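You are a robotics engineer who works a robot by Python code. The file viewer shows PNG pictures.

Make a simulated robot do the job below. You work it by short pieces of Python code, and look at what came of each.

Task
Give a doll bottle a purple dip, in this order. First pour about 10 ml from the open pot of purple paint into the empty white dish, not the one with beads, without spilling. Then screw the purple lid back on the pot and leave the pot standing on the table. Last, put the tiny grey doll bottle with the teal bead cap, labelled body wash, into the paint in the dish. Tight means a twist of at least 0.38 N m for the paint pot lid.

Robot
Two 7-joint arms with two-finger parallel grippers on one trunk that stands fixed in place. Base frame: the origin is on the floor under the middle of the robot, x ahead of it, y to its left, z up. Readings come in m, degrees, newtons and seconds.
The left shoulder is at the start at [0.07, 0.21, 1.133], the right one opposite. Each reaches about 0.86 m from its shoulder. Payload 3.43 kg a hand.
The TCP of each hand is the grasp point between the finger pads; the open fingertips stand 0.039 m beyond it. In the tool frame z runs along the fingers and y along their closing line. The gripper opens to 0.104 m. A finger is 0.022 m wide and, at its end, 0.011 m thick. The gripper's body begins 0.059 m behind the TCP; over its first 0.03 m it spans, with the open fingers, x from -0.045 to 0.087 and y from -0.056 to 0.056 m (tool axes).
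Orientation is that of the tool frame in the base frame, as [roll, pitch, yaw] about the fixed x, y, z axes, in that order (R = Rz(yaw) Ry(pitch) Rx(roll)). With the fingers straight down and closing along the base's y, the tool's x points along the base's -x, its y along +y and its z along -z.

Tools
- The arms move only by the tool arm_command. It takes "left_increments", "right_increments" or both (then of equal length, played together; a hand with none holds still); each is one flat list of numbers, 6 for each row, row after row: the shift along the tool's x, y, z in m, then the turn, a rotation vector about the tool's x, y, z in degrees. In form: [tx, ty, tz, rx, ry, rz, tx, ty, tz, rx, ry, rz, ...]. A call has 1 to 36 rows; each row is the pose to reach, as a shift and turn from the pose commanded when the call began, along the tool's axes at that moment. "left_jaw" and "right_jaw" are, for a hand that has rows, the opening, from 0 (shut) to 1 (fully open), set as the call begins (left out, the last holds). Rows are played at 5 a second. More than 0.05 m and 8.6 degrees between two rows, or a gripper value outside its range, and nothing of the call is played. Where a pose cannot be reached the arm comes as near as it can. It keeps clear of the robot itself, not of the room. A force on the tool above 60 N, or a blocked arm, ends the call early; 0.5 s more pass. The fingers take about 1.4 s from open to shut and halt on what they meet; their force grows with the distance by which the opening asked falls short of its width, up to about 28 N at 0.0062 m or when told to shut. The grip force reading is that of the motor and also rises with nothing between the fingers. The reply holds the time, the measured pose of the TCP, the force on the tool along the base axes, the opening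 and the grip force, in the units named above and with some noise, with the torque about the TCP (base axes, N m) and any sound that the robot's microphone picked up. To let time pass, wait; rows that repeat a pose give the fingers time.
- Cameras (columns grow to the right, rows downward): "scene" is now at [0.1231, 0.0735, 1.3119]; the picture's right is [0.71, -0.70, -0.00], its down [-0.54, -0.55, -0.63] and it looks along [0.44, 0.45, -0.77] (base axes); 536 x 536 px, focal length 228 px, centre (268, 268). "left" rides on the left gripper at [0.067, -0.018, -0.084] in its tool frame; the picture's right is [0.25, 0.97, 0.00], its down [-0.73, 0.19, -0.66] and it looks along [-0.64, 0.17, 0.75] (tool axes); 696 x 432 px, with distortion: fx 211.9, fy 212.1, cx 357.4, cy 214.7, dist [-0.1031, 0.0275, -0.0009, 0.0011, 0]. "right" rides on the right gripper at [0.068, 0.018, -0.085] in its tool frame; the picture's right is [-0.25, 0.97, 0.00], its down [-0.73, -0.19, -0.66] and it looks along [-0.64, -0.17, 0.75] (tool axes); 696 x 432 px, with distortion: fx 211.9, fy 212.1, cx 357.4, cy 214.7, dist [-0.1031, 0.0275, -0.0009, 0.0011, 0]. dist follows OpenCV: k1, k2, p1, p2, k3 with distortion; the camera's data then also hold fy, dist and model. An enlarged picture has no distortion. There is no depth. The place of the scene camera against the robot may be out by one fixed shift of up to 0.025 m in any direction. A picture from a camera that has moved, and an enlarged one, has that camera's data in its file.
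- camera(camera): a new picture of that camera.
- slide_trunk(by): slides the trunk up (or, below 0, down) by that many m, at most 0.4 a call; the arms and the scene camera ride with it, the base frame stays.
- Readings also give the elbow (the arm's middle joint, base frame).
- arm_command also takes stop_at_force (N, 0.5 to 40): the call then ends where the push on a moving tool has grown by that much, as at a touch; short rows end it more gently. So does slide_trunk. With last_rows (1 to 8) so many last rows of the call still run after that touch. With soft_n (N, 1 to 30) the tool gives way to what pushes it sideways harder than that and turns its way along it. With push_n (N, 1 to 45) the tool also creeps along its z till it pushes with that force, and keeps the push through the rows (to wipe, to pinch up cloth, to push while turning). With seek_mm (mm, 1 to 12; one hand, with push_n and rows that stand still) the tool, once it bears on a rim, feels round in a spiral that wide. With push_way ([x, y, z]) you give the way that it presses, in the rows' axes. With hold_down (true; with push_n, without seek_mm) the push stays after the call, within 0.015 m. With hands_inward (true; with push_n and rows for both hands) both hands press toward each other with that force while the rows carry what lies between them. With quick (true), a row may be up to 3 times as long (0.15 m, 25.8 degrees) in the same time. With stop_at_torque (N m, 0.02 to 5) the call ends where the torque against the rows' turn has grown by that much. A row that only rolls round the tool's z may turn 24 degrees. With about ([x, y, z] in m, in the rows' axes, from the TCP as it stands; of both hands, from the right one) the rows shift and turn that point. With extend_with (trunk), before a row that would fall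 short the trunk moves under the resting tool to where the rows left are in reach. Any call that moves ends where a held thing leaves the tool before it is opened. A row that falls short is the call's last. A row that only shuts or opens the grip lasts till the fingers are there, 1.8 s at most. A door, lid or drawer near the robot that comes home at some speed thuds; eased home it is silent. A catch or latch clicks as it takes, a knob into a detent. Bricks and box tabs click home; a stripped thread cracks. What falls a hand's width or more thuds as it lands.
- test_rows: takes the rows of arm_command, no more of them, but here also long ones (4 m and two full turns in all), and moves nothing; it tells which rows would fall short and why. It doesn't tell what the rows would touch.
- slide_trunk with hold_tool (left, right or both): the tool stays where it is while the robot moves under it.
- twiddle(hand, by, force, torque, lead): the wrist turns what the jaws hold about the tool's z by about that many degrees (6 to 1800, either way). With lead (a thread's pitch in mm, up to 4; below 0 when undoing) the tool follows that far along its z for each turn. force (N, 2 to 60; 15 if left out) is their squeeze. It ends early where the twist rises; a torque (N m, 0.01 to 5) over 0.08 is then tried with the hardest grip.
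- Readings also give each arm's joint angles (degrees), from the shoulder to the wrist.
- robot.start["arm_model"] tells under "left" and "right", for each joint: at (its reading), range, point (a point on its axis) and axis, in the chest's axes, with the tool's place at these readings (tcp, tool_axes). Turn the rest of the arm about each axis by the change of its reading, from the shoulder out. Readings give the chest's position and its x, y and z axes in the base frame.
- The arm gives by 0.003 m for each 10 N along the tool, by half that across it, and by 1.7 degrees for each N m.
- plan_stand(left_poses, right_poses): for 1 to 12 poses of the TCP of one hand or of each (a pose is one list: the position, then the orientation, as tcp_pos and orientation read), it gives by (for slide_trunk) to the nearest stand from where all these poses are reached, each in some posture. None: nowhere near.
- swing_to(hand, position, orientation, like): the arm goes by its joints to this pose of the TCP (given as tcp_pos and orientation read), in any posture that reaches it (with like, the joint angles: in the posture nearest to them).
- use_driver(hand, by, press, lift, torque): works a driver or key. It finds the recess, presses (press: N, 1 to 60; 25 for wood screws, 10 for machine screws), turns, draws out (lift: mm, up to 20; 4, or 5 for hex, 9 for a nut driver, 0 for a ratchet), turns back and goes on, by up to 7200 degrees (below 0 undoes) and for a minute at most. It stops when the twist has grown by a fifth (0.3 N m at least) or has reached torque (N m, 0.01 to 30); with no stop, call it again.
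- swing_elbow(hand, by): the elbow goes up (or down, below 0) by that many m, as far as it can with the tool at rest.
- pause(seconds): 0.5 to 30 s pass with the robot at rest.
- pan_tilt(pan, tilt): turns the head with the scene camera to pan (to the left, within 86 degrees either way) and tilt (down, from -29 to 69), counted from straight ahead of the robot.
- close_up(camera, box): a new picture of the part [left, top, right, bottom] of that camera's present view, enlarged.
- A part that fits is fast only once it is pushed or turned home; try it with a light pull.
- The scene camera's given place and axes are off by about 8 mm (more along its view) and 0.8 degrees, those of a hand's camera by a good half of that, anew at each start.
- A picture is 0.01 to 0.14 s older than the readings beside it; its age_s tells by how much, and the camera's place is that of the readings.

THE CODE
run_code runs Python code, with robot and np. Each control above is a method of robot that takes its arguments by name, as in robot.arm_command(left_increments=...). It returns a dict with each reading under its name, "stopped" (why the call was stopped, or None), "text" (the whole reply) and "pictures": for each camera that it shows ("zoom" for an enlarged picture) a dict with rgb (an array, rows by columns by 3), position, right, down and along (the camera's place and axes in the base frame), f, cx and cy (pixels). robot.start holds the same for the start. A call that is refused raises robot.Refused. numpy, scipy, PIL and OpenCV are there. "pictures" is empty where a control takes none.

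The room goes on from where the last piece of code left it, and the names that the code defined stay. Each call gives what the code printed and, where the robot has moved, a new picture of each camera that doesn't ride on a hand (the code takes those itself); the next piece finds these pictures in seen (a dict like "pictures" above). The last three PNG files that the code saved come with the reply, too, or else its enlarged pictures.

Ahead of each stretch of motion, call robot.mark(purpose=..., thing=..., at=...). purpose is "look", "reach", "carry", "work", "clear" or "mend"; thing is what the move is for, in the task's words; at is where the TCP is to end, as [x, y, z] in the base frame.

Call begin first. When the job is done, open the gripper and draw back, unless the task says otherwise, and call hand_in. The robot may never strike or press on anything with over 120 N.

Request:
begin()

```text
The code runs in /workdir/runs/start0.
clock: 0.0
left_tcp_pos: [0.3582, 0.4047, 1.0329]
left_orientation: [-179.8, 0.0, -180.0]
left_contact_force: [-0.9, 0.7, 0.2]
left_ft_torque: [0.04, -0.03, 0.0]
left_gripper_width: 0.1038
left_grip_force: 0.1
left_joint angles: [-11.9, 123.7, 21.9, 123.4, -76.1, 30.9, 137.5]
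left_elbow: [0.1378, 0.4991, 1.3317]
right_tcp_pos: [0.3045, 0.0511, 1.0303]
right_orientation: [-180.0, 0.0, -179.9]
right_contact_force: [-0.3, 0.4, -0.1]
right_ft_torque: [0.01, -0.01, 0.0]
right_gripper_width: 0.1041
right_grip_force: 0.1
right_joint angles: [128.7, 0.1, -90.1, 123.6, -66.1, 31.3, -139.9]
right_elbow: [0.347, -0.1812, 1.3567]
trunk travel left (down, up): [-0.628, 0.312]
chest position: [0.0029, 0.0031, 1.1328]
chest axes: [[1.0, 0.0004, -0.0028], [-0.0004, 1.0, -0.002], [0.0028, 0.002, 1.0]]
head pan, tilt: [45.5, 50.5]
at 0 s; pictures: scene
```

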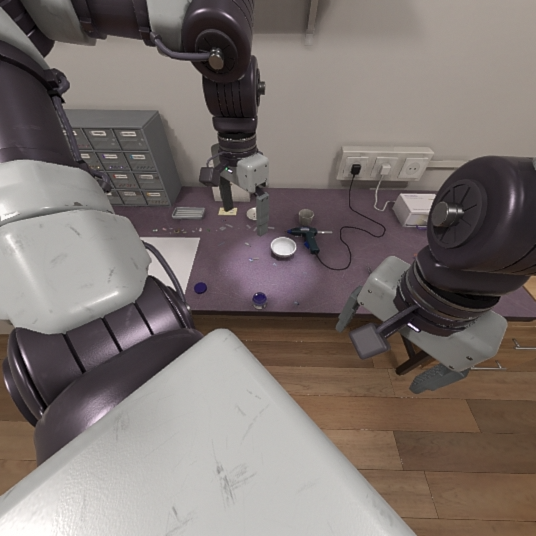

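```python
from PIL import Image
import cv2, json
print(robot.start.keys())
print(robot.start['arm_model'])
def save(p,name): Image.fromarray(p['rgb']).save(name)
def pic(cam,name=None):
    r=robot.camera(camera=cam); p=r['pictures'][cam]
    if name: save(p,name)
    return p
def zoom(cam,box,name=None):
    r=robot.close_up(camera=cam,box=box); p=r['pictures']['zoom']
    if name: save(p,name)
    return p
z0=zoom('scene',[180,190,340,330],'a.png')
print({k:v for k,v in z0.items() if k!='rgb'}, z0['rgb'].shape)
l0=pic('left','b.png'); r0=pic('right','c.png')
print({k:v for k,v in l0.items() if k!='rgb'})
print({k:v for k,v in r0.items() if k!='rgb'})
```

```text
dict_keys(['stopped', 'text', 'clock', 'left_tcp_pos', 'left_orientation', 'left_contact_force', 'left_ft_torque', 'left_gripper_width', 'left_grip_force', 'left_joint angles', 'left_elbow', 'right_tcp_pos', 'right_orientation', 'right_contact_force', 'right_ft_torque', 'right_gripper_width', 'right_grip_force', 'right_joint angles', 'right_elbow', 'trunk travel left (down, up)', 'chest position', 'chest axes', 'head pan, tilt', 'pictures', 'arm_model'])
{'left': {'at': [-11.88, 123.74, 21.88, 123.42, -76.07, 30.9, 137.48], 'range': [[-66.0, 170.0], [-23.0, 147.0], [-147.0, 147.0], [2.0, 144.0], [-84.0, 84.0], [-115.0, 115.0], [-172.0, 172.0]], 'point': [[0.0668, 0.1365, 0.0007], [0.0668, 0.2072, 0.0009], [0.0788, 0.2957, 0.059], [0.1363, 0.4959, 0.1981], [0.3225, 0.3727, 0.1681], [0.3514, 0.3993, 0.1033], [0.3517, 0.3994, 0.0483]], 'axis': [[0.0, -1.0, -0.002], [0.9791, 0.0004, -0.2031], [-0.1128, -0.8305, -0.5455], [0.2082, 0.5171, -0.8302], [-0.6293, -0.579, -0.5184], [-0.6766, 0.7363, -0.0011], [-0.0049, -0.003, 1.0]], 'slides': [False, False, False, False, False, False, False], 'tcp': [0.3524, 0.3999, -0.0962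], 'tool_axes': [[-1.0, -0.001, -0.0049], [-0.0011, 1.0, 0.003], [0.0049, 0.003, -1.0]]}, 'right': {'at': [128.73, 0.15, -90.09, 123.56, -66.11, 31.29, -139.87], 'range': [[-66.0, 170.0], [-23.0, 147.0], [-147.0, 147.0], [2.0, 144.0], [-84.0, 84.0], [-115.0, 115.0], [-172.0, 172.0]], 'point': [[0.0668, -0.1411, 0.0001], [0.0668, -0.2118, 0.0], [0.1497, -0.2122, 0.0669], [0.3433, -0.1829, 0.223], [0.2676, 0.0202, 0.1619], [0.2979, 0.0458, 0.0975], [0.2982, 0.046, 0.0425]], 'axis': [[0.0, -1.0, -0.002], [0.6279, 0.0016, -0.7783], [0.7783, -0.0038, 0.6279], [-0.6279, 0.0, 0.7783], [0.6502, 0.5496, 0.5245], [-0.6454, 0.7638, -0.0003], [0.0049, 0.0037, -1.0]], 'slides': [False, False, False, False, False, False, False], 'tcp': [0.2989, 0.0466, -0.102], 'tool_axes': [[-1.0, -0.0012, -0.0049], [-0.0012, 1.0, 0.0037], [0.0049, 0.0037, -1.0]]}}
{'position': array([0.1231, 0.0735, 1.3119]), 'right': array([ 7.136e-01, -7.005e-01, -6.000e-04]), 'down': array([-0.5423, -0.552 , -0.6334]), 'along': array([ 0.4434,  0.4523, -0.7738]), 'f': 765.0, 'cx': 294.8, 'cy': 294.8, 'age_s': 0.022} (536, 536, 3)
{'position': array([0.2902, 0.386 , 1.1167]), 'right': array([-0.2551,  0.9669, -0.    ]), 'down': array([0.7297, 0.1925, 0.6561]), 'along': array([ 0.6345,  0.1673, -0.7547]), 'f': 211.9, 'cx': 357.4, 'cy': 214.7, 'fy': 212.1, 'dist': array([-0.1031,  0.0275, -0.0009,  0.0011,  0.    ]), 'model': 'radial', 'age_s': 0.026}
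{'position': array([0.2378, 0.068 , 1.1149]), 'right': array([2.496e-01, 9.684e-01, 3.000e-04]), 'down': array([ 0.7309, -0.1886,  0.6559]), 'along': array([ 0.6351, -0.1635, -0.755 ]), 'f': 211.9, 'cx': 357.4, 'cy': 214.7, 'fy': 212.1, 'dist': array([-0.1031,  0.0275, -0.0009,  0.0011,  0.    ]), 'model': 'radial', 'age_s': 0.042}
at 0 s; pictures: a.png, b.png, c.png
```

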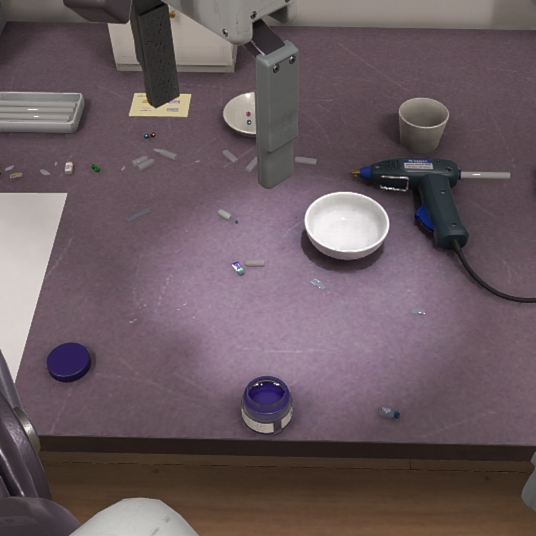

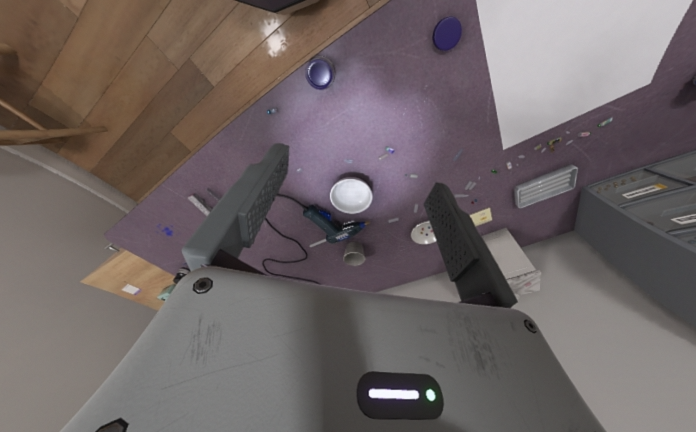

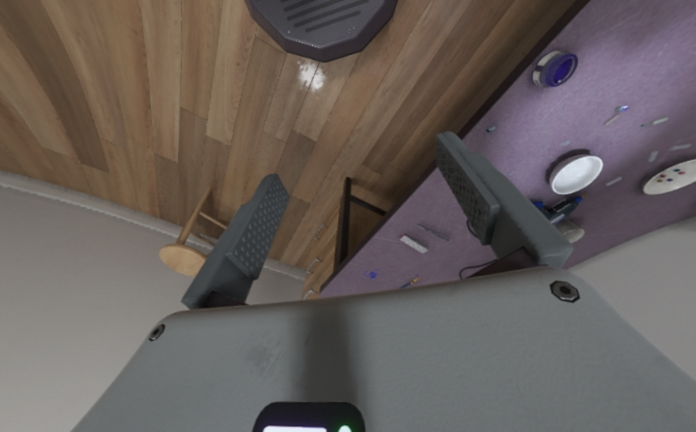

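```python
def tile(ps,name,n=None):
    ims=[p['rgb'] for p in ps]
    h=max(i.shape[0] for i in ims)
    ims=[np.pad(i,((0,h-i.shape[0]),(0,0),(0,0))) for i in ims]
    Image.fromarray(np.hstack(ims)).save(name)
def zb(cam,c,s,name=None):
    return zoom(cam,[c[0]-s,c[1]-s,c[0]+s,c[1]+s],name)
sp=zb('scene',(260,300),22); sl=zb('scene',(200,288),22); sd=zb('scene',(283,248),22); sb=zb('scene',(296,303),22)
tile([sp,sl],'a.png'); tile([sd,sb],'b.png')
for p in (sp,sl,sd,sb): print(p['f'],p['cx'],p['cy'],p['rgb'].shape)
lp=zb('left',(319,73),30); ll=zb('left',(447,34),30); ld=zb('left',(351,194),30); lb=zb('left',(271,111),30)
rp=zb('right',(555,68),35); rd=zb('right',(576,173),35); rb=zb('right',(491,129),30)
for p in (lp,ll,ld,lb,rp,rd,rb): print(p['f'],p['cx'],p['cy'],p['rgb'].shape, p['along'])
tile([lp,rp],'c.png')
```

```text
2781.9 365.5 -121.8 (536, 536, 3)
2781.9 1096.4 24.4 (536, 536, 3)
2781.9 85.3 511.6 (536, 536, 3)
2781.9 -73.1 -158.4 (536, 536, 3)
1329.3 606.3 1153.5 (434, 696, 3) [ 0.6345  0.1673 -0.7547]
1273.3 -234.8 1389.1 (434, 696, 3) [ 0.6345  0.1673 -0.7547]
1523.7 394.6 367.0 (434, 696, 3) [ 0.6345  0.1673 -0.7547]
1361.3 933.4 916.5 (434, 696, 3) [ 0.6345  0.1673 -0.7547]
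1157.8 -830.0 1090.7 (434, 696, 3) [ 0.6351 -0.1635 -0.755 ]
1192.9 -990.7 473.5 (434, 696, 3) [ 0.6351 -0.1635 -0.755 ]
1363.3 -563.0 802.4 (434, 696, 3) [ 0.6351 -0.1635 -0.755 ]
at 0 s; pictures: a.png, b.png, c.png
```

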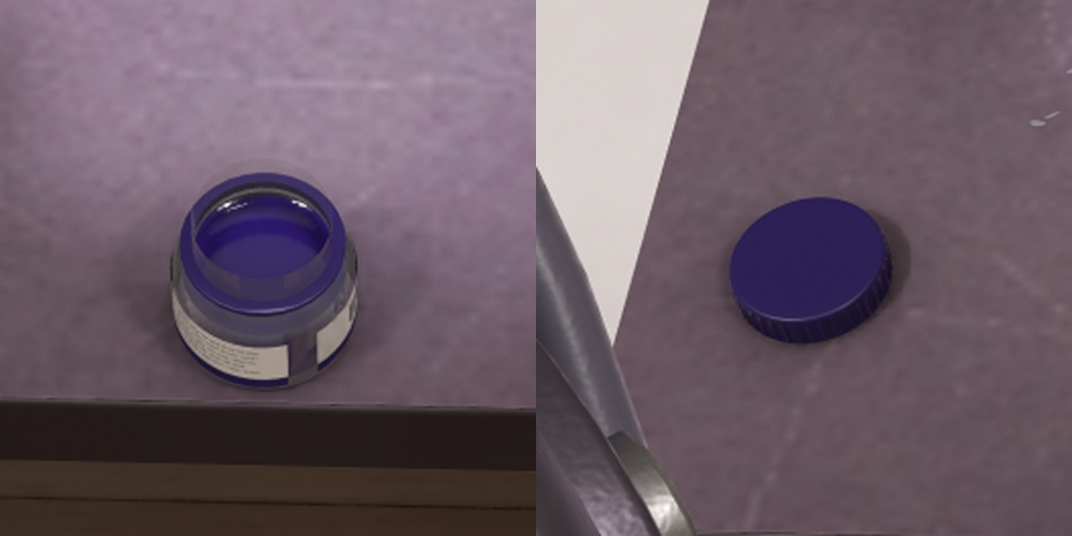

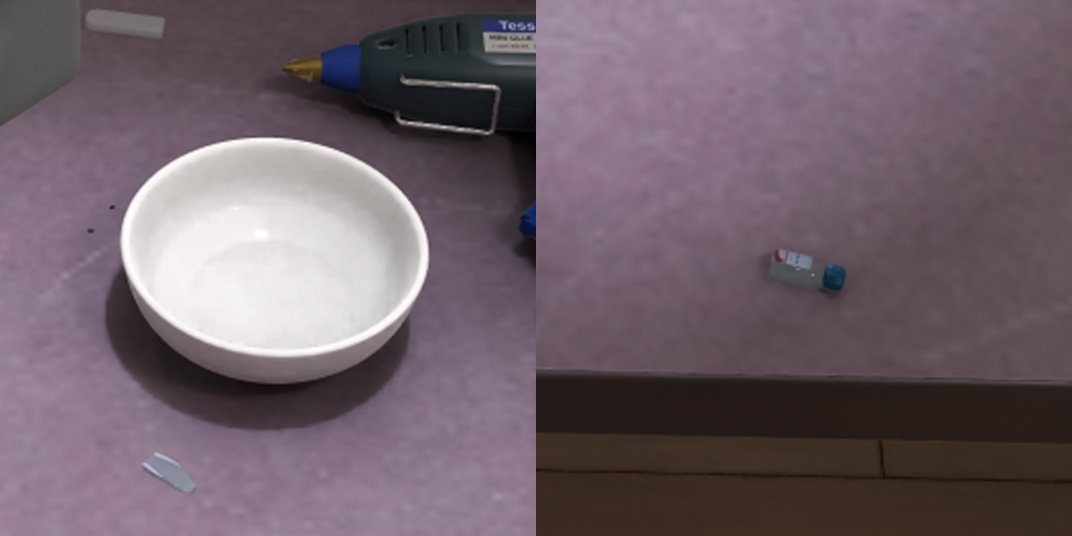

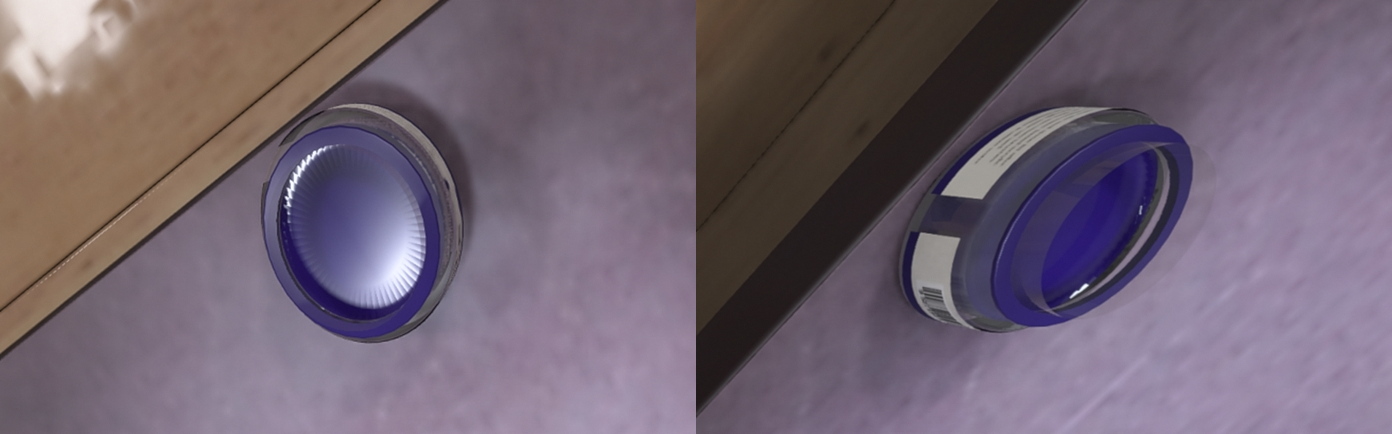

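```python
tile([ld,rd],'a.png'); tile([lb,rb],'b.png'); 
s2=zb('scene',(250,260),22)
tile([ll,s2],'c.png')
```

```text
at 0 s; pictures: a.png, b.png, c.png
```

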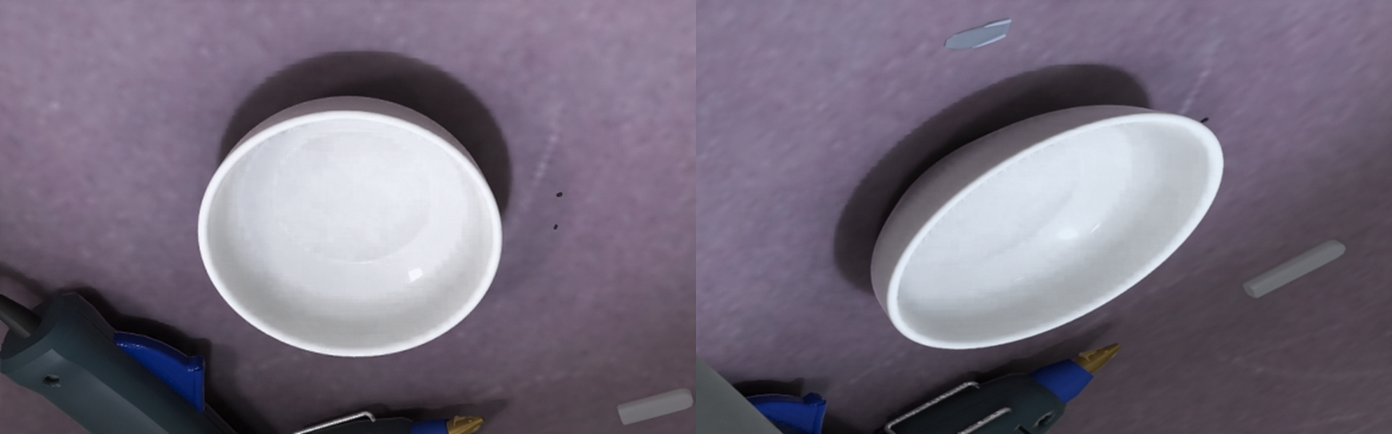

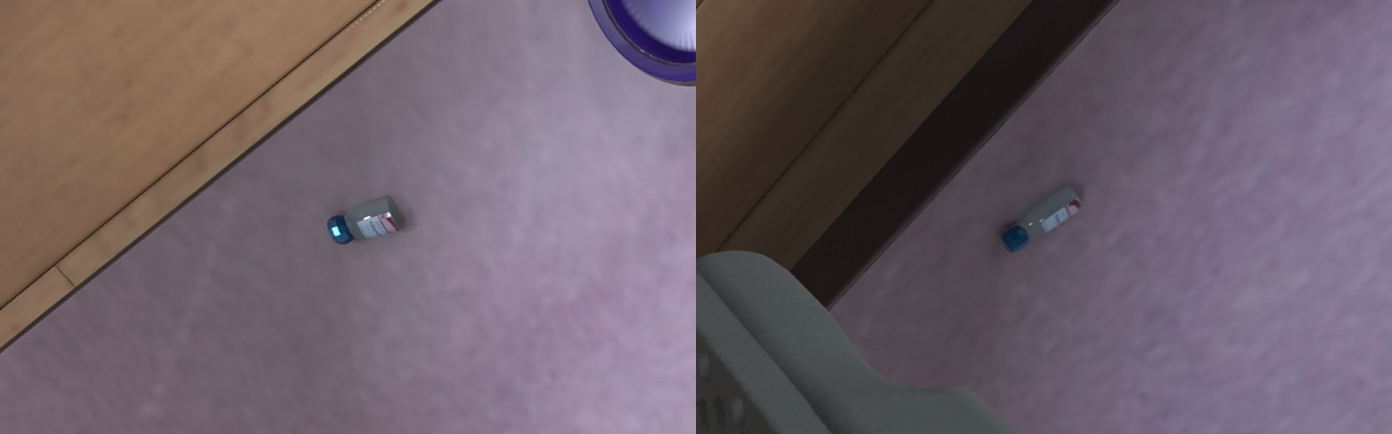

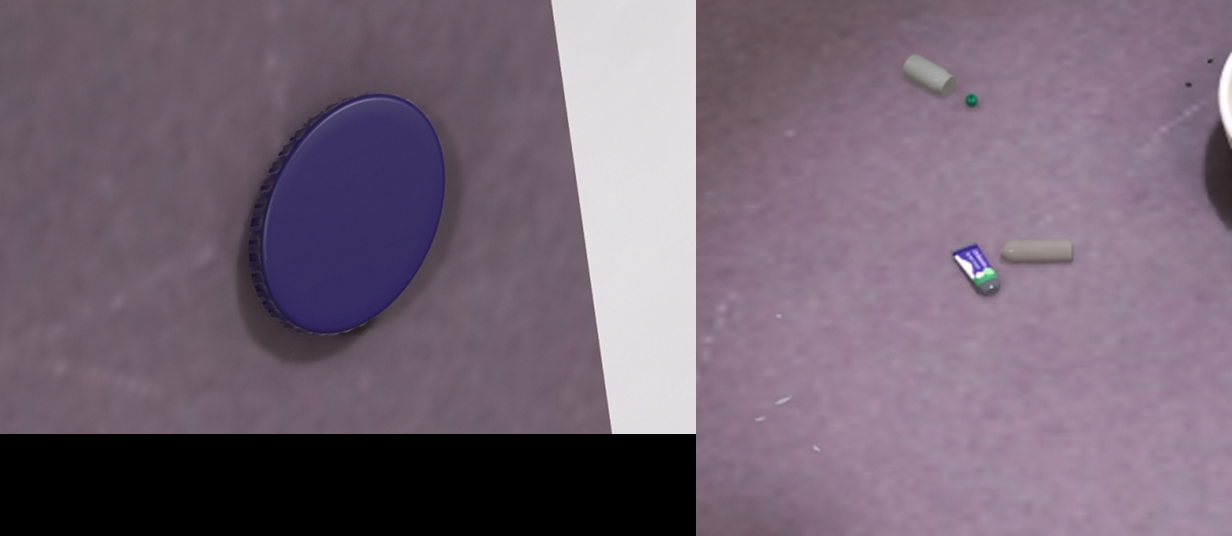

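```python
from scipy.spatial.transform import Rotation as Rot, Slerp
from scipy.optimize import least_squares
np.set_printoptions(precision=4,suppress=True,linewidth=160)
def ray(p,uv):
    u,v=uv
    if p.get('dist') is not None:
        K=np.array([[p['f'],0,p['cx']],[0,p['fy'],p['cy']],[0,0,1]])
        x,y=cv2.undistortPoints(np.array([[[u,v]]],float),K,np.array(p['dist']))[0,0]
    else: x=(u-p['cx'])/p['f']; y=(v-p['cy'])/p['f']
    d=p['along']+x*p['right']+y*p['down']
    return np.array(p['position']),d/np.linalg.norm(d)
def proj(p,X):
    d=np.asarray(X)-p['position']; z=d@p['along']
    x=(d@p['right'])/z; y=(d@p['down'])/z
    if p.get('dist') is not None:
        k1,k2,p1,p2,k3=p['dist']; r2=x*x+y*y; k=1+k1*r2+k2*r2*r2
        x,y=x*k+2*p1*x*y+p2*(r2+2*x*x), y*k+p1*(r2+2*y*y)+2*p2*x*y
    return np.stack([p['cx']+p['f']*x,p['cy']+p.get('fy',p['f'])*y],-1)
def tri(*obs):
    A=np.zeros((3,3));b=np.zeros(3);rs=[ray(p,uv) for p,uv in obs]
    for o,d in rs:
        M=np.eye(3)-np.outer(d,d);A+=M;b+=M@o
    X=np.linalg.solve(A,b)
    return X,np.array([np.linalg.norm(np.cross(X-o,d)) for o,d in rs])
def onz(p,uv,z):
    o,d=ray(p,uv); return o+d*(z-o[2])/d[2]
F={'bead':[(lb,(339,229)),(rb,(1015-696,238)),(sb,(834-536,277))],
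 'speck':[(ld,(559,195)),(rd,(1204-696,120)),(sd,(90.5,231))],
 'nozzle':[(ld,(482,420)),(rd,(1119-696,346)),(sd,(283,68))],
 'stick':[(ld,(619,414)),(rd,(1249-696,290)),(sd,(164,27))]}
for k,v in F.items(): print(k,tri(*v[:2]),tri(*v))
def circ(c,r,n=72,ax=None):
    t=np.linspace(0,2*np.pi,n,endpoint=False)
    if ax is None: e1,e2=np.array([1,0,0.]),np.array([0,1.,0])
    else:
        ax=np.array(ax)/np.linalg.norm(ax); e1=np.cross(ax,[0.3,0.9,0.1]);e1/=np.linalg.norm(e1);e2=np.cross(ax,e1)
    return np.array(c)+r*(np.outer(np.cos(t),e1)+np.outer(np.sin(t),e2))
def fitc(p,pts,z):
    P=np.array([onz(p,q,z) for q in pts])[:,:2]
    r=least_squares(lambda x:np.linalg.norm(P-x[:2],axis=1)-x[2],[*P.mean(0),0.02])
    return r.x, round(float(np.abs(r.fun).max()),5)
```

```text
bead (array([0.419 , 0.2648, 0.7417]), array([0.0014, 0.0014])) (array([0.4214, 0.2609, 0.7366]), array([0.002 , 0.0063, 0.0077]))
speck (array([0.5221, 0.4971, 0.7482]), array([0.0011, 0.0011])) (array([0.5247, 0.4931, 0.7433]), array([0.0053, 0.0068, 0.0115]))
nozzle (array([0.6022, 0.497 , 0.7627]), array([0.0001, 0.0001])) (array([0.6049, 0.4927, 0.7576]), array([0.0057, 0.0071, 0.0124]))
stick (array([0.597 , 0.5426, 0.7522]), array([0.0005, 0.0005])) (array([0.5992, 0.5377, 0.7484]), array([0.0061, 0.0066, 0.0124]))
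at 0 s; pictures: none, as the robot has not moved
```

```python
def show(p,name,crop=None,sc=2,gain=1.0,curves=(),grid=50):
    im=p['rgb'].astype(float)*gain; im=np.clip(im,0,255).astype(np.uint8)
    x0,y0,x1,y1=crop or (0,0,im.shape[1],im.shape[0])
    im=cv2.resize(im[y0:y1,x0:x1],None,fx=sc,fy=sc,interpolation=cv2.INTER_CUBIC).copy()
    for C,col in curves:
        for q in proj(p,np.atleast_2d(C)):
            cv2.circle(im,(int((q[0]-x0+.5)*sc),int((q[1]-y0+.5)*sc)),1,col,-1)
    if grid:
        for x in range((x0//grid+1)*grid,x1,grid):
            cv2.line(im,(int((x-x0)*sc),0),(int((x-x0)*sc),8),(255,255,0),1);cv2.putText(im,str(x),(int((x-x0)*sc)-12,22),0,.4,(255,255,0))
        for y in range((y0//grid+1)*grid,y1,grid):
            cv2.line(im,(0,int((y-y0)*sc)),(8,int((y-y0)*sc)),(255,255,0),1);cv2.putText(im,str(y),(10,int((y-y0)*sc)+4),0,.4,(255,255,0))
    if name: Image.fromarray(im).save(name)
    return {'rgb':im}
for z in (0.765,0.77,0.775,0.78,0.785):
    print(z,'dish L',fitc(ld,[(198,232),(502,235),(350,111),(352,356),(242,146),(458,321)],z),'R',fitc(rd,[(1223-696,165),(1150-696,113),(887-696,300),(950-696,349),(1100-696,304),(1000-696,162)],z),'S',fitc(sd,[(121,243),(428,253),(272,138),(275,358)],z))
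for z in (0.77,0.775,0.78,0.785):
    print(z,'ring L',fitc(lp,[(265,207),(340,126),(440,250),(370,337),(417,179),(290,286)],z),'R',fitc(rp,[(1192-696,165),(1150-696,124),(992-696,280),(1035-696,326)],z),'S',fitc(sp,[(179,243),(347,243),(263,173),(263,314)],z))
for z in (0.75,0.755,0.76):
    print(z,'lid',fitc(ll,[(262,253),(385,94),(445,178),(325,333),(300,146),(412,277)],z),fitc(sl,[(730-536,272),(886-536,247),(820-536,197),(795-536,321)],z))
show(sp,'a.png',(150,140,380,400),4,1.4); show(rp,'b.png',(180,90,540,350),3,1.5)
```

```text
0.765 dish L (array([0.5432, 0.4396, 0.0431]), 0.00015) R (array([0.5437, 0.4494, 0.0446]), 0.00059) S (array([0.5404, 0.4247, 0.0424]), 0.00013)
0.77 dish L (array([0.5396, 0.4388, 0.0425]), 0.00014) R (array([0.5394, 0.444 , 0.044 ]), 0.00059) S (array([0.5366, 0.4215, 0.042 ]), 0.00013)
0.775 dish L (array([0.536 , 0.4381, 0.0419]), 0.00014) R (array([0.535 , 0.4385, 0.0433]), 0.00058) S (array([0.5328, 0.4182, 0.0416]), 0.00013)
0.78 dish L (array([0.5324, 0.4373, 0.0413]), 0.00014) R (array([0.5306, 0.4331, 0.0427]), 0.00057) S (array([0.529 , 0.415 , 0.0412]), 0.00013)
0.785 dish L (array([0.5288, 0.4366, 0.0407]), 0.00014) R (array([0.5262, 0.4276, 0.042 ]), 0.00056) S (array([0.5251, 0.4118, 0.0408]), 0.00013)
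0.77 ring L (array([0.3417, 0.343 , 0.0185]), 0.00082) R (array([0.3364, 0.3456, 0.0196]), 0.00013) S (array([0.3421, 0.3303, 0.0189]), 0.0002)
0.775 ring L (array([0.3409, 0.3436, 0.0182]), 0.00081) R (array([0.335 , 0.3415, 0.0193]), 0.00013) S (array([0.3401, 0.3279, 0.0187]), 0.00019)
0.78 ring L (array([0.3402, 0.3443, 0.0179]), 0.0008) R (array([0.3335, 0.3375, 0.019 ]), 0.00013) S (array([0.338 , 0.3255, 0.0186]), 0.00019)
0.785 ring L (array([0.3395, 0.3449, 0.0177]), 0.00078) R (array([0.3321, 0.3335, 0.0187]), 0.00013) S (array([0.336 , 0.3231, 0.0184]), 0.00019)
0.75 lid (array([0.2487, 0.5039, 0.0184]), 0.00039) (array([0.2498, 0.4904, 0.0185]), 0.00021)
0.755 lid (array([0.2493, 0.5023, 0.0182]), 0.00038) (array([0.2487, 0.4867, 0.0184]), 0.00021)
0.76 lid (array([0.2499, 0.5007, 0.0179]), 0.00038) (array([0.2476, 0.483 , 0.0182]), 0.00021)
at 0 s; pictures: a.png, b.png
```

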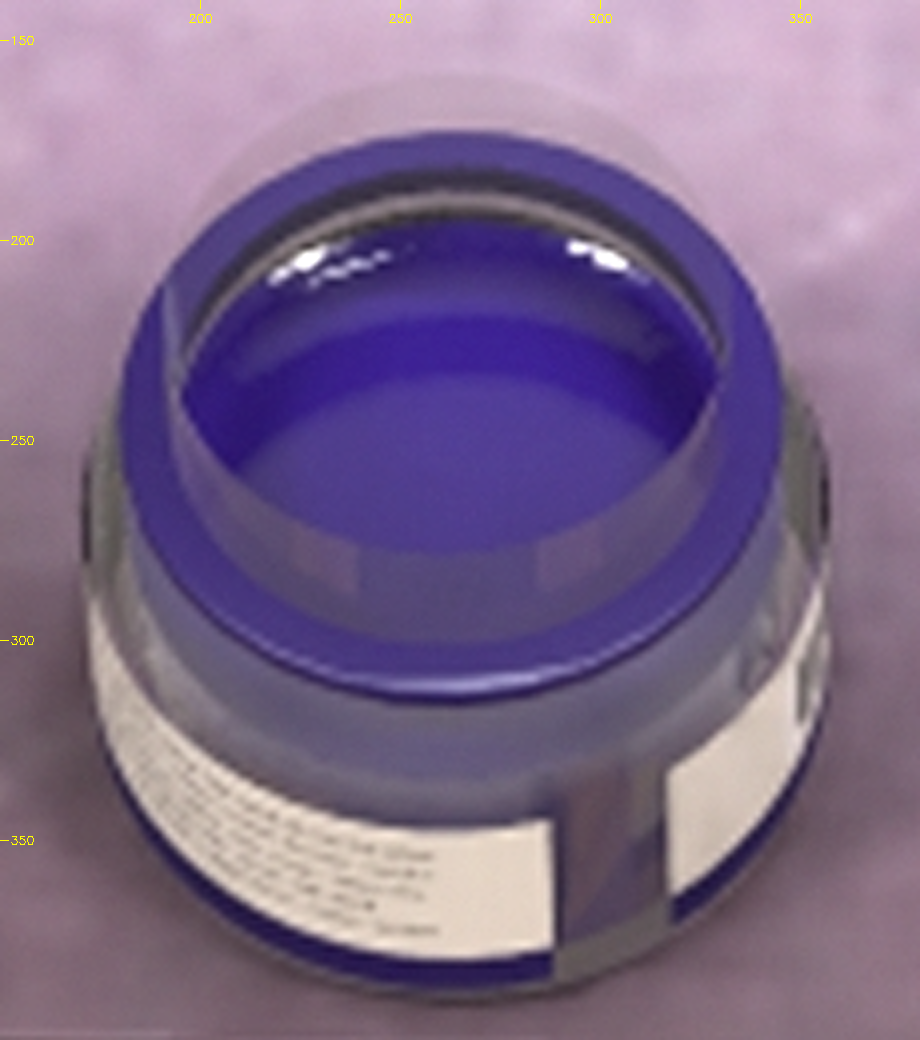

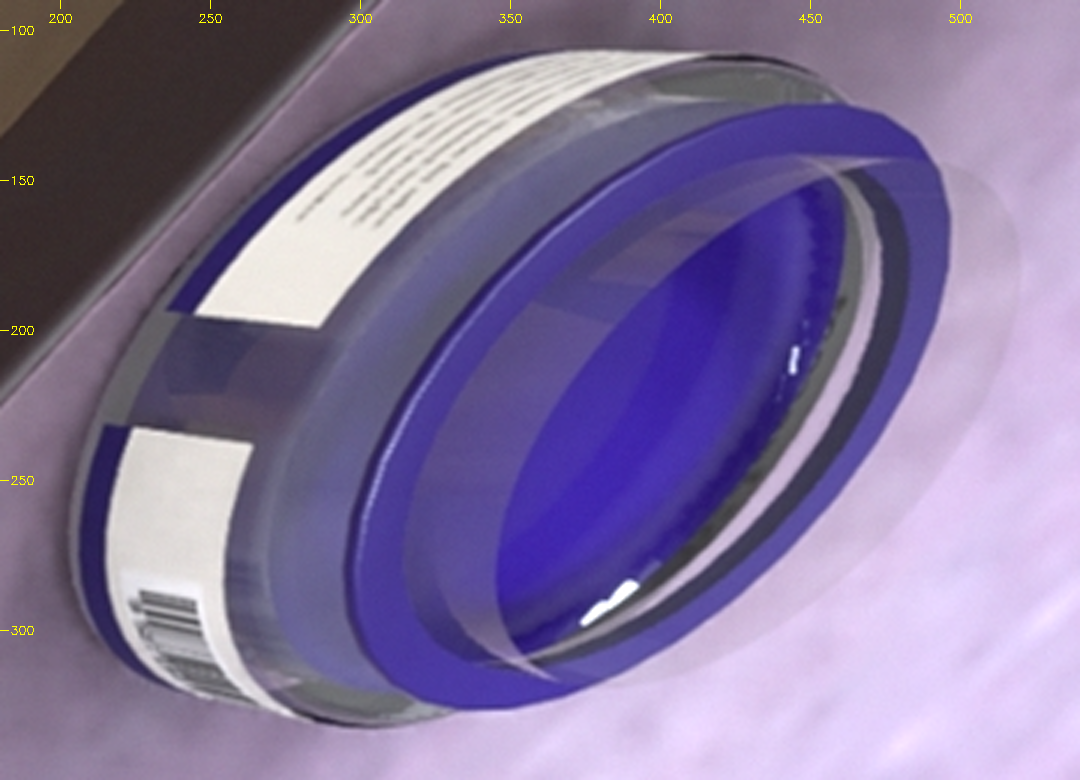

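```python
def fitzr(p,pts,c,z0=0.77):
    def f(x):
        P=np.array([onz(p,q,x[0]) for q in pts])[:,:2]
        return np.linalg.norm(P-c,axis=1)-x[1]
    r=least_squares(f,[z0,0.018]); return r.x,round(float(np.abs(r.fun).max()),5)
S=lambda L:[(150+x/4-.5,140+y/4-.5) for x,y in L]
Rr=lambda L:[(180+x/3-.5,90+y/3-.5) for x,y in L]
cs=fitc(sp,S([(120,410),(452,130),(784,410),(440,692),(200,238),(710,242)]),0.775); print(cs)
cr=fitc(rp,Rr([(950,230),(820,102),(357,570),(490,710),(830,490),(540,265)]),0.775); print(cr)
cs=cs[0][:2];cr=cr[0][:2]
print('necktop',fitzr(sp,S([(455,72),(165,300),(735,305),(445,552),(230,473),(668,470)]),cs),fitzr(rp,Rr([(1020,260),(497,570),(900,160),(600,688),(610,330)]),cr))
print('ring inner',fitzr(sp,S([(452,166),(178,400),(728,400),(445,640)]),cs),fitzr(rp,Rr([(908,260),(404,540),(800,157),(520,662)]),cr))
print('label top',fitzr(sp,S([(90,600),(440,828),(200,750),(668,770),(822,590),(82,520),(830,510)]),cs),fitzr(rp,Rr([(320,327),(252,445),(225,580),(700,55),(300,717),(500,140)]),cr))
print('label bot',fitzr(sp,S([(440,988),(552,978),(675,922),(200,905),(120,790),(800,770)]),cs),fitzr(rp,Rr([(168,310),(105,425),(80,570),(400,95),(140,672)]),cr))
print('bottom',fitzr(sp,S([(440,1000),(600,975),(250,950),(720,900)]),cs),fitzr(rp,Rr([(70,560),(125,360),(270,180)]),cr))
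print('inner edges',fitzr(sp,S([(450,372),(232,472),(668,468),(330,400),(570,398)]),cs),fitzr(sp,S([(450,314),(260,385),(650,385)]),cs))
sp2=zb('scene',(260,300),11); rp2=zb('right',(555,68),22); lp2=zb('left',(319,73),18)
show(sp2,'a.png',None,2,1.5);show(lp2,'b.png',None,2,1.3);show(rp2,'c.png',None,2,1.5)
```

```text
(array([0.3401, 0.3282, 0.0185]), 0.00029)
(array([0.3353, 0.342 , 0.0188]), 0.00093)
necktop (array([0.7852, 0.0158]), 0.0004) (array([0.785 , 0.0163]), 0.00015)
ring inner (array([0.7759, 0.0155]), 0.00021) (array([0.7753, 0.0161]), 0.00043)
label top (array([0.7652, 0.0215]), 0.00027) (array([0.7642, 0.022 ]), 0.00029)
label bot (array([0.7468, 0.0212]), 0.00047) (array([0.7461, 0.0217]), 0.00019)
bottom (array([0.7457, 0.0214]), 0.00031) (array([0.7449, 0.0217]), 1e-05)
inner edges (array([0.7543, 0.0153]), 0.0007) (array([0.7608, 0.0153]), 0.00034)
at 0 s; pictures: a.png, b.png, c.png
```

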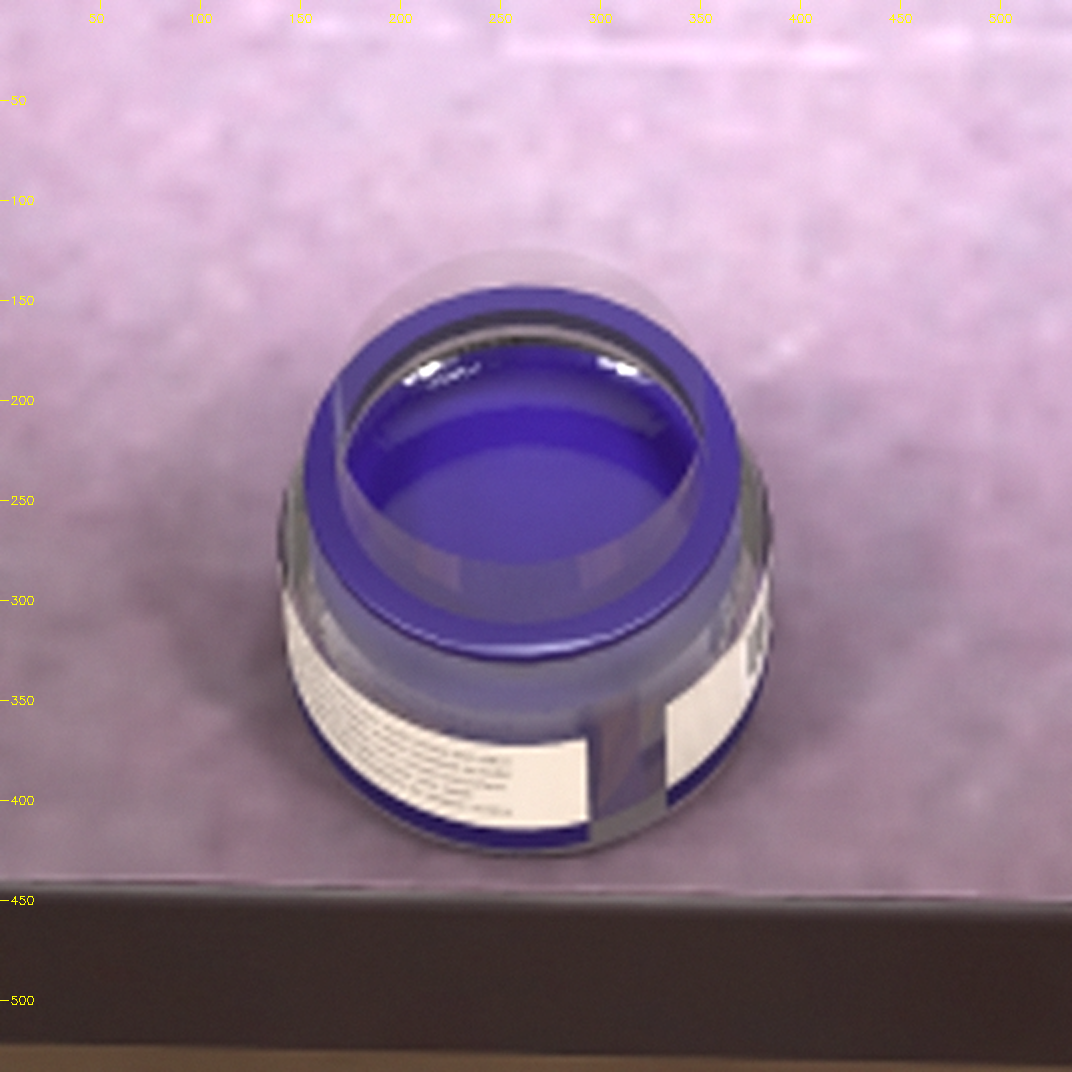

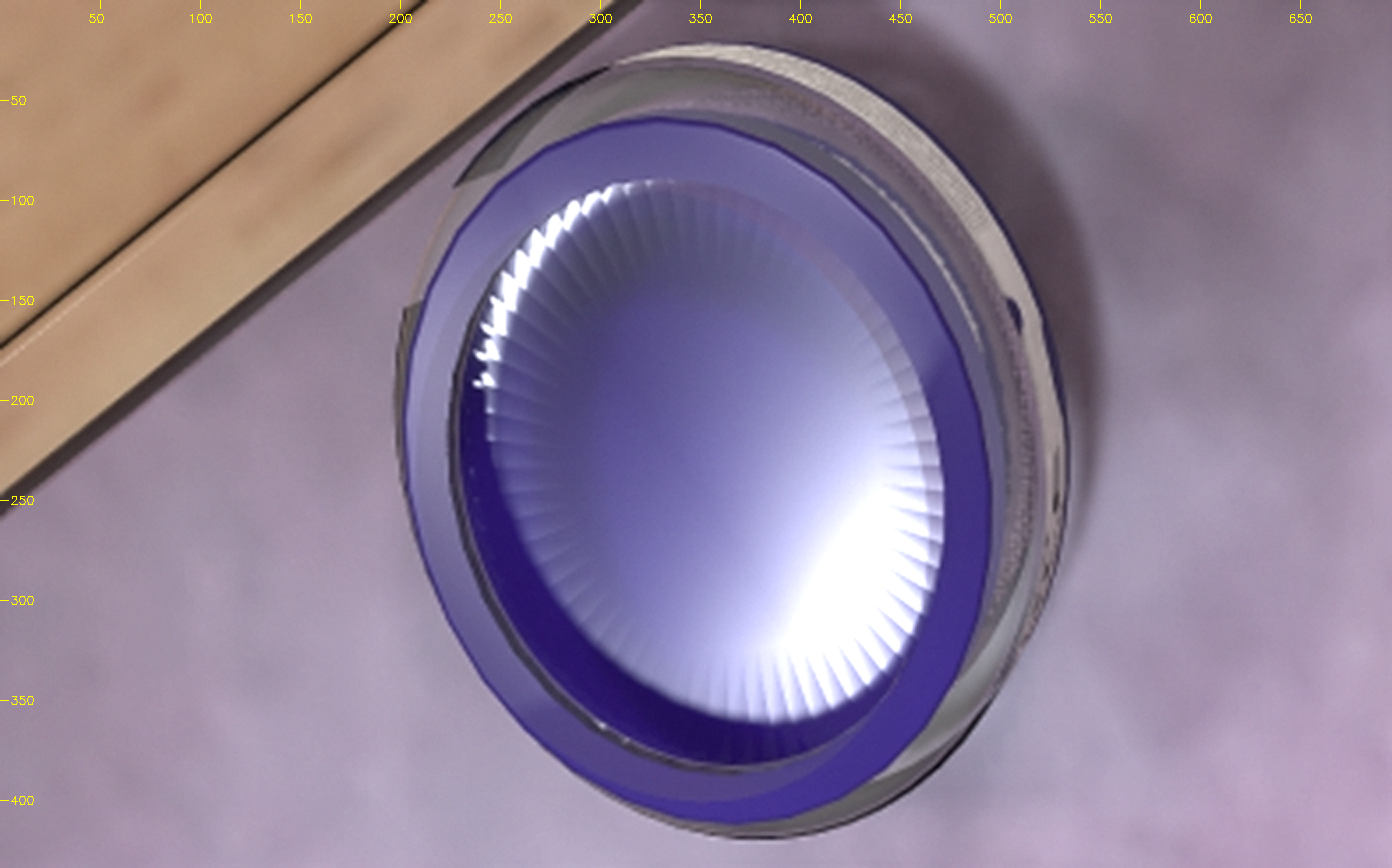

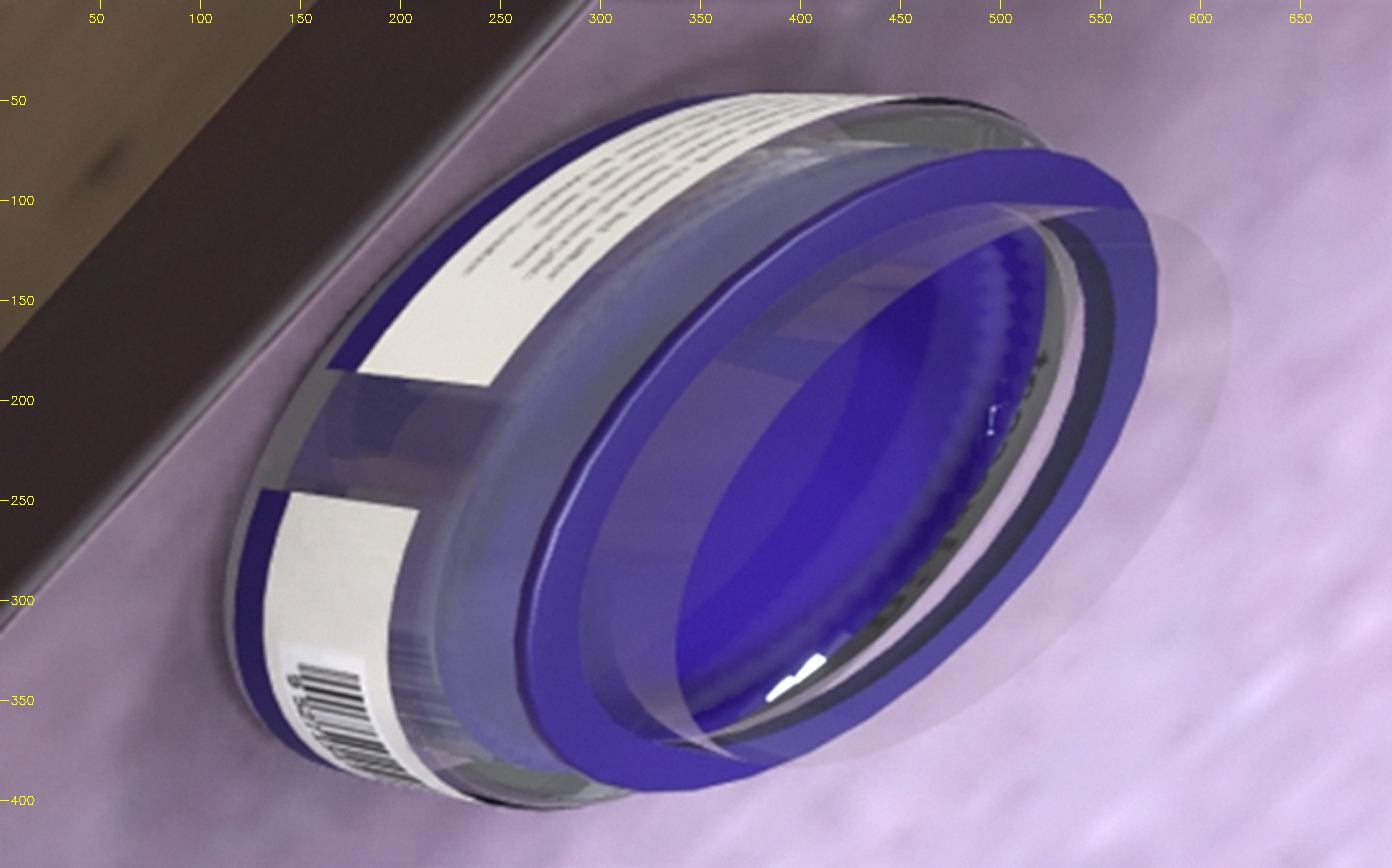

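```python
ZT=0.743
e=[onz(lb,(440,0),ZT),onz(lb,(0,352),ZT),onz(lp,(447,0),ZT),onz(lp,(0,360),ZT)]
print(np.array(e))
POT=np.array([0.339,0.343]); DISH=np.array([0.536,0.438]); LID=np.array([0.249,0.502])
ed=(e[2]-e[1])[:2]; ed/=np.linalg.norm(ed); nv=np.array([ed[1],-ed[0]]); print(ed,nv,(POT-e[2][:2])@nv)
AM=robot.start['arm_model']; last=robot.start
def fk(h,q,st=None):
    st=st or last; m=AM[h]; R=np.eye(3); t=np.zeros(3); pts=[]
    for i in range(7):
        a=np.array(m['axis'][i]);a/=np.linalg.norm(a);p=np.array(m['point'][i])
        pts.append(R@p+t)
        Ri=Rot.from_rotvec(a*np.radians(q[i]-m['at'][i])).as_matrix()
        t=t+R@(p-Ri@p); R=R@Ri
    C=np.array(st['chest axes']).T; c=np.array(st['chest position'])
    return C@(R@np.array(m['tcp'])+t)+c, C@R@np.array(m['tool_axes']).T, np.array(pts)@C.T+c
def ik(h,p,R,q0,w=0.0005):
    rg=np.array(AM[h]['range'])
    def f(q):
        P,Q,_=fk(h,q); return np.r_[(P-p)*10,Rot.from_matrix(Q@R.T).as_rotvec()*2,w*(q-q0)]
    r=least_squares(f,np.clip(q0,rg[:,0]+1,rg[:,1]-1),bounds=(rg[:,0],rg[:,1])); return r.x,np.linalg.norm(r.fun[:6])
def HP(psi,th):
    psi,th=np.radians([psi,th]); z=np.array([np.cos(psi)*np.cos(th),np.sin(psi)*np.cos(th),-np.sin(th)]); x=np.array([np.cos(psi)*np.sin(th),np.sin(psi)*np.sin(th),np.cos(th)])
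    return np.column_stack([x,np.cross(z,x),z])
eul=lambda R:Rot.from_matrix(R).as_euler('xyz',degrees=True)
mat=lambda e:Rot.from_euler('xyz',e,degrees=True).as_matrix()
def meas(h,st=None):
    st=st or last; return np.array(st[h+'_tcp_pos']),mat(st[h+'_orientation'])
cmd={h:meas(h) for h in('left','right')}
def rows(h,poses):
    p0,R0=cmd[h]; o=[]
    for p,R in poses: o+=list(R0.T@(np.array(p)-p0))+list(Rot.from_matrix(R0.T@R).as_rotvec(degrees=True))
    return [float(x) for x in o]
def pl(p,R): return [float(x) for x in (*p,*eul(R))]
for psi in (45,20,0,-20,-45):
    R=HP(psi,30); g=np.r_[POT,ZT+0.021]-0.024*R[:,2]
    R2=HP(psi,112); d=np.r_[DISH,0.805]-0.024*R2[:,2]-0.02*HP(psi,0)[:,2]
    ps=[]
    for s in np.linspace(0,1,17)[1:]:
        ps.append((cmd['left'][0]*(1-s)+s*g,HP(180+(psi-180)*s,90-60*s**2)))
    for s in np.linspace(0,1,5)[1:]: ps.append((g*(1-s)+s*d,R))
    for s in np.linspace(0,1,9)[1:]: ps.append((d,HP(psi,30+82*s)))
    print(psi,robot.test_rows(left_increments=rows('left',ps))['text'])
    q=np.array(last['left_joint angles'])
    for i,(p,Q) in enumerate(ps):
        q,er=ik('left',p,Q,q)
        if i in(7,15,19,23,27): print('   ',i,q.round(),round(er,3),fk('left',q)[2][3],fk('left',q)[2][5])
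```

```text
[[0.3638 0.2883 0.743 ]
 [0.4747 0.1765 0.743 ]
 [0.2992 0.3534 0.743 ]
 [0.393  0.2593 0.743 ]]
[-0.7044  0.7098] [0.7098 0.7044] 0.020950387636437192
45 left hand would fall short: row 12, 13, 14, 15, 16, 17, 18, 19, 20, 21, 28 (row 12: joint 1, 2, 4, 5 at its end (1 is at the shoulder); short by 0.015 m and 9.0 degrees; another posture of the arm reaches the last pose; with extend_with the robot looks for a place from which the rows are in reach)
    7 [-42. 136.  25. 135. -64.   8.  95.] 0.0 [0.2675 0.4472 1.3114] [0.361  0.3188 1.0972]
    15 [-66. 126.  -1. 144.   2. -79. -21.] 1.003 [0.2715 0.4986 1.1898] [0.2323 0.3177 0.9531]
    19 [-66. 147.  15. 116. -49. -54.  31.] 0.317 [0.3575 0.3973 1.2292] [0.4019 0.3379 0.9588]
    23 [-60. 139.  21.  99. -42.  -4.   6.] 0.0 [0.3217 0.4354 1.2467] [0.4822 0.3844 1.0159]
    27 [-66. 147.   2.  70. -14.  58.   7.] 0.176 [0.3546 0.4029 1.2268] [0.5598 0.4796 1.0235]
20 left hand would fall short: row 11, 12, 13, 14, 15, 16, 17, 18, 19, 20, 28 (row 11: joint 2, 4 at its end (1 is at the shoulder); short by 0.017 m and 12.0 degrees; the last pose is in reach with the trunk moved by -0.05 m; with extend_with the robot looks for a place from which the rows are in reach)
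    7 [-41. 135.  25. 137. -65.   4.  84.] 0.0 [0.2614 0.4526 1.3109] [0.3477 0.3195 1.0972]
    15 [ -41.    9.    6.  141.   18.  -43. -172.] 0.008 [-0.1398  0.2674  0.8503] [0.1569 0.2777 0.8758]
    19 [  -4.   34.   10.  117.  -17.  -59. -130.] 0.001 [0.0805 0.4151 0.8415] [0.3632 0.3751 0.9269]
    23 [ 65.  62. -61.  94. -84. -25. -44.] 0.001 [0.2465 0.5123 1.0654] [0.4644 0.4122 1.0158]
    27 [  94.   27. -147.   34.  -83.   56.  -72.] 0.065 [0.395  0.3557 1.1291] [0.5877 0.4567 1.0141]
0 left hand would fall short: row 10, 11, 12, 13, 14, 15, 16, 17, 18, 19, 20, 21, 22, 23, 24, 25, 26 (row 10: joint 2, 4 at its end (1 is at the shoulder); short by 0.012 m and 8.0 degrees; another posture of the arm reaches the last pose; with extend_with the robot looks for a place from which the rows are in reach)
    7 [-40. 134.  25. 139. -65.   0.  75.] 0.0 [0.2545 0.4591 1.3092] [0.3381 0.3223 1.0972]
    15 [ -52.   35.   12.  137.    2.  -29. -144.] 0.0 [-0.1402  0.4173  0.9325] [0.1454 0.343  0.8757]
    19 [ -10.   59.    3.  112.  -23.  -30. -111.] 0.0 [0.0674 0.5156 0.9491] [0.3521 0.4381 0.9269]
    23 [ 55.  63. -46.  92. -84. -22. -72.] 0.001 [0.2297 0.5165 1.0456] [0.4599 0.4382 1.0158]
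    27 [  94.   25. -147.   35.  -84.   49.  -89.] 0.047 [0.3995 0.3454 1.1317] [0.5938 0.4361 1.0135]
-20 left hand would fall short: row 10, 11, 12, 13, 14, 15, 16, 17, 18, 19, 20, 21, 22, 23, 24, 25, 26, 27, 28 (row 10: joint 2, 4 at its end (1 is at the shoulder); short by 0.017 m and 14.0 degrees; another posture of the arm reaches the last pose; with extend_with the robot looks for a place from which the rows are in reach)
    7 [-39. 132.  24. 141. -65.  -3.  65.] 0.0 [0.2459 0.4672 1.3062] [0.3298 0.3266 1.0972]
    15 [ -63.   57.   15.  130.    3.   -8. -135.] 0.0 [-0.0825  0.5136  1.024 ] [0.1571 0.4092 0.8757]
    19 [  -8.   71.   -5.  101.  -22.   -1. -114.] 0.001 [0.0825 0.5452 1.0115] [0.3632 0.5009 0.9269]
    23 [ 53.  63. -41.  86. -84. -16. -97.] 0.001 [0.2268 0.517  1.0421] [0.4645 0.4641 1.0158]
    27 [  96.   25. -143.   40.  -84.   38. -103.] 0.002 [0.3988 0.3468 1.1406] [0.5955 0.4162 1.0123]
-45 left hand would fall short: row 9, 10, 11, 12, 13, 14, 15, 16, 17, 18, 19, 20, 21, 22, 23, 24, 25, 26, 27, 28 (row 9: joint 2, 4 at its end (1 is at the shoulder); short by 0.004 m and 4.0 degrees; another posture of the arm reaches the last pose; with extend_with the robot looks for a place from which the rows are in reach)
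    7 [-37. 129.  23. 142. -66.  -6.  51.] 0.0 [0.2329 0.4792 1.3007] [0.3214 0.3336 1.0972]
    15 [ -12.   94.  -59.  117.   28.   17. -127.] 0.0 [0.0848 0.5665 1.1309] [0.2021 0.4799 0.8757]
    19 [  29.   76.  -45.   81.  -28.   33. -127.] 0.001 [0.1399 0.5498 1.0501] [0.406  0.568  0.9269]
    23 [  65.   64.  -59.   76.  -80.   -1. -127.] 0.0 [0.2406 0.5169 1.0712] [0.4822 0.4918 1.0159]
    27 [  98.   32. -131.   55.  -84.   18. -116.] 0.001 [0.3834 0.3778 1.1562] [0.581  0.393  1.0123]
at 0 s; pictures: scene
```

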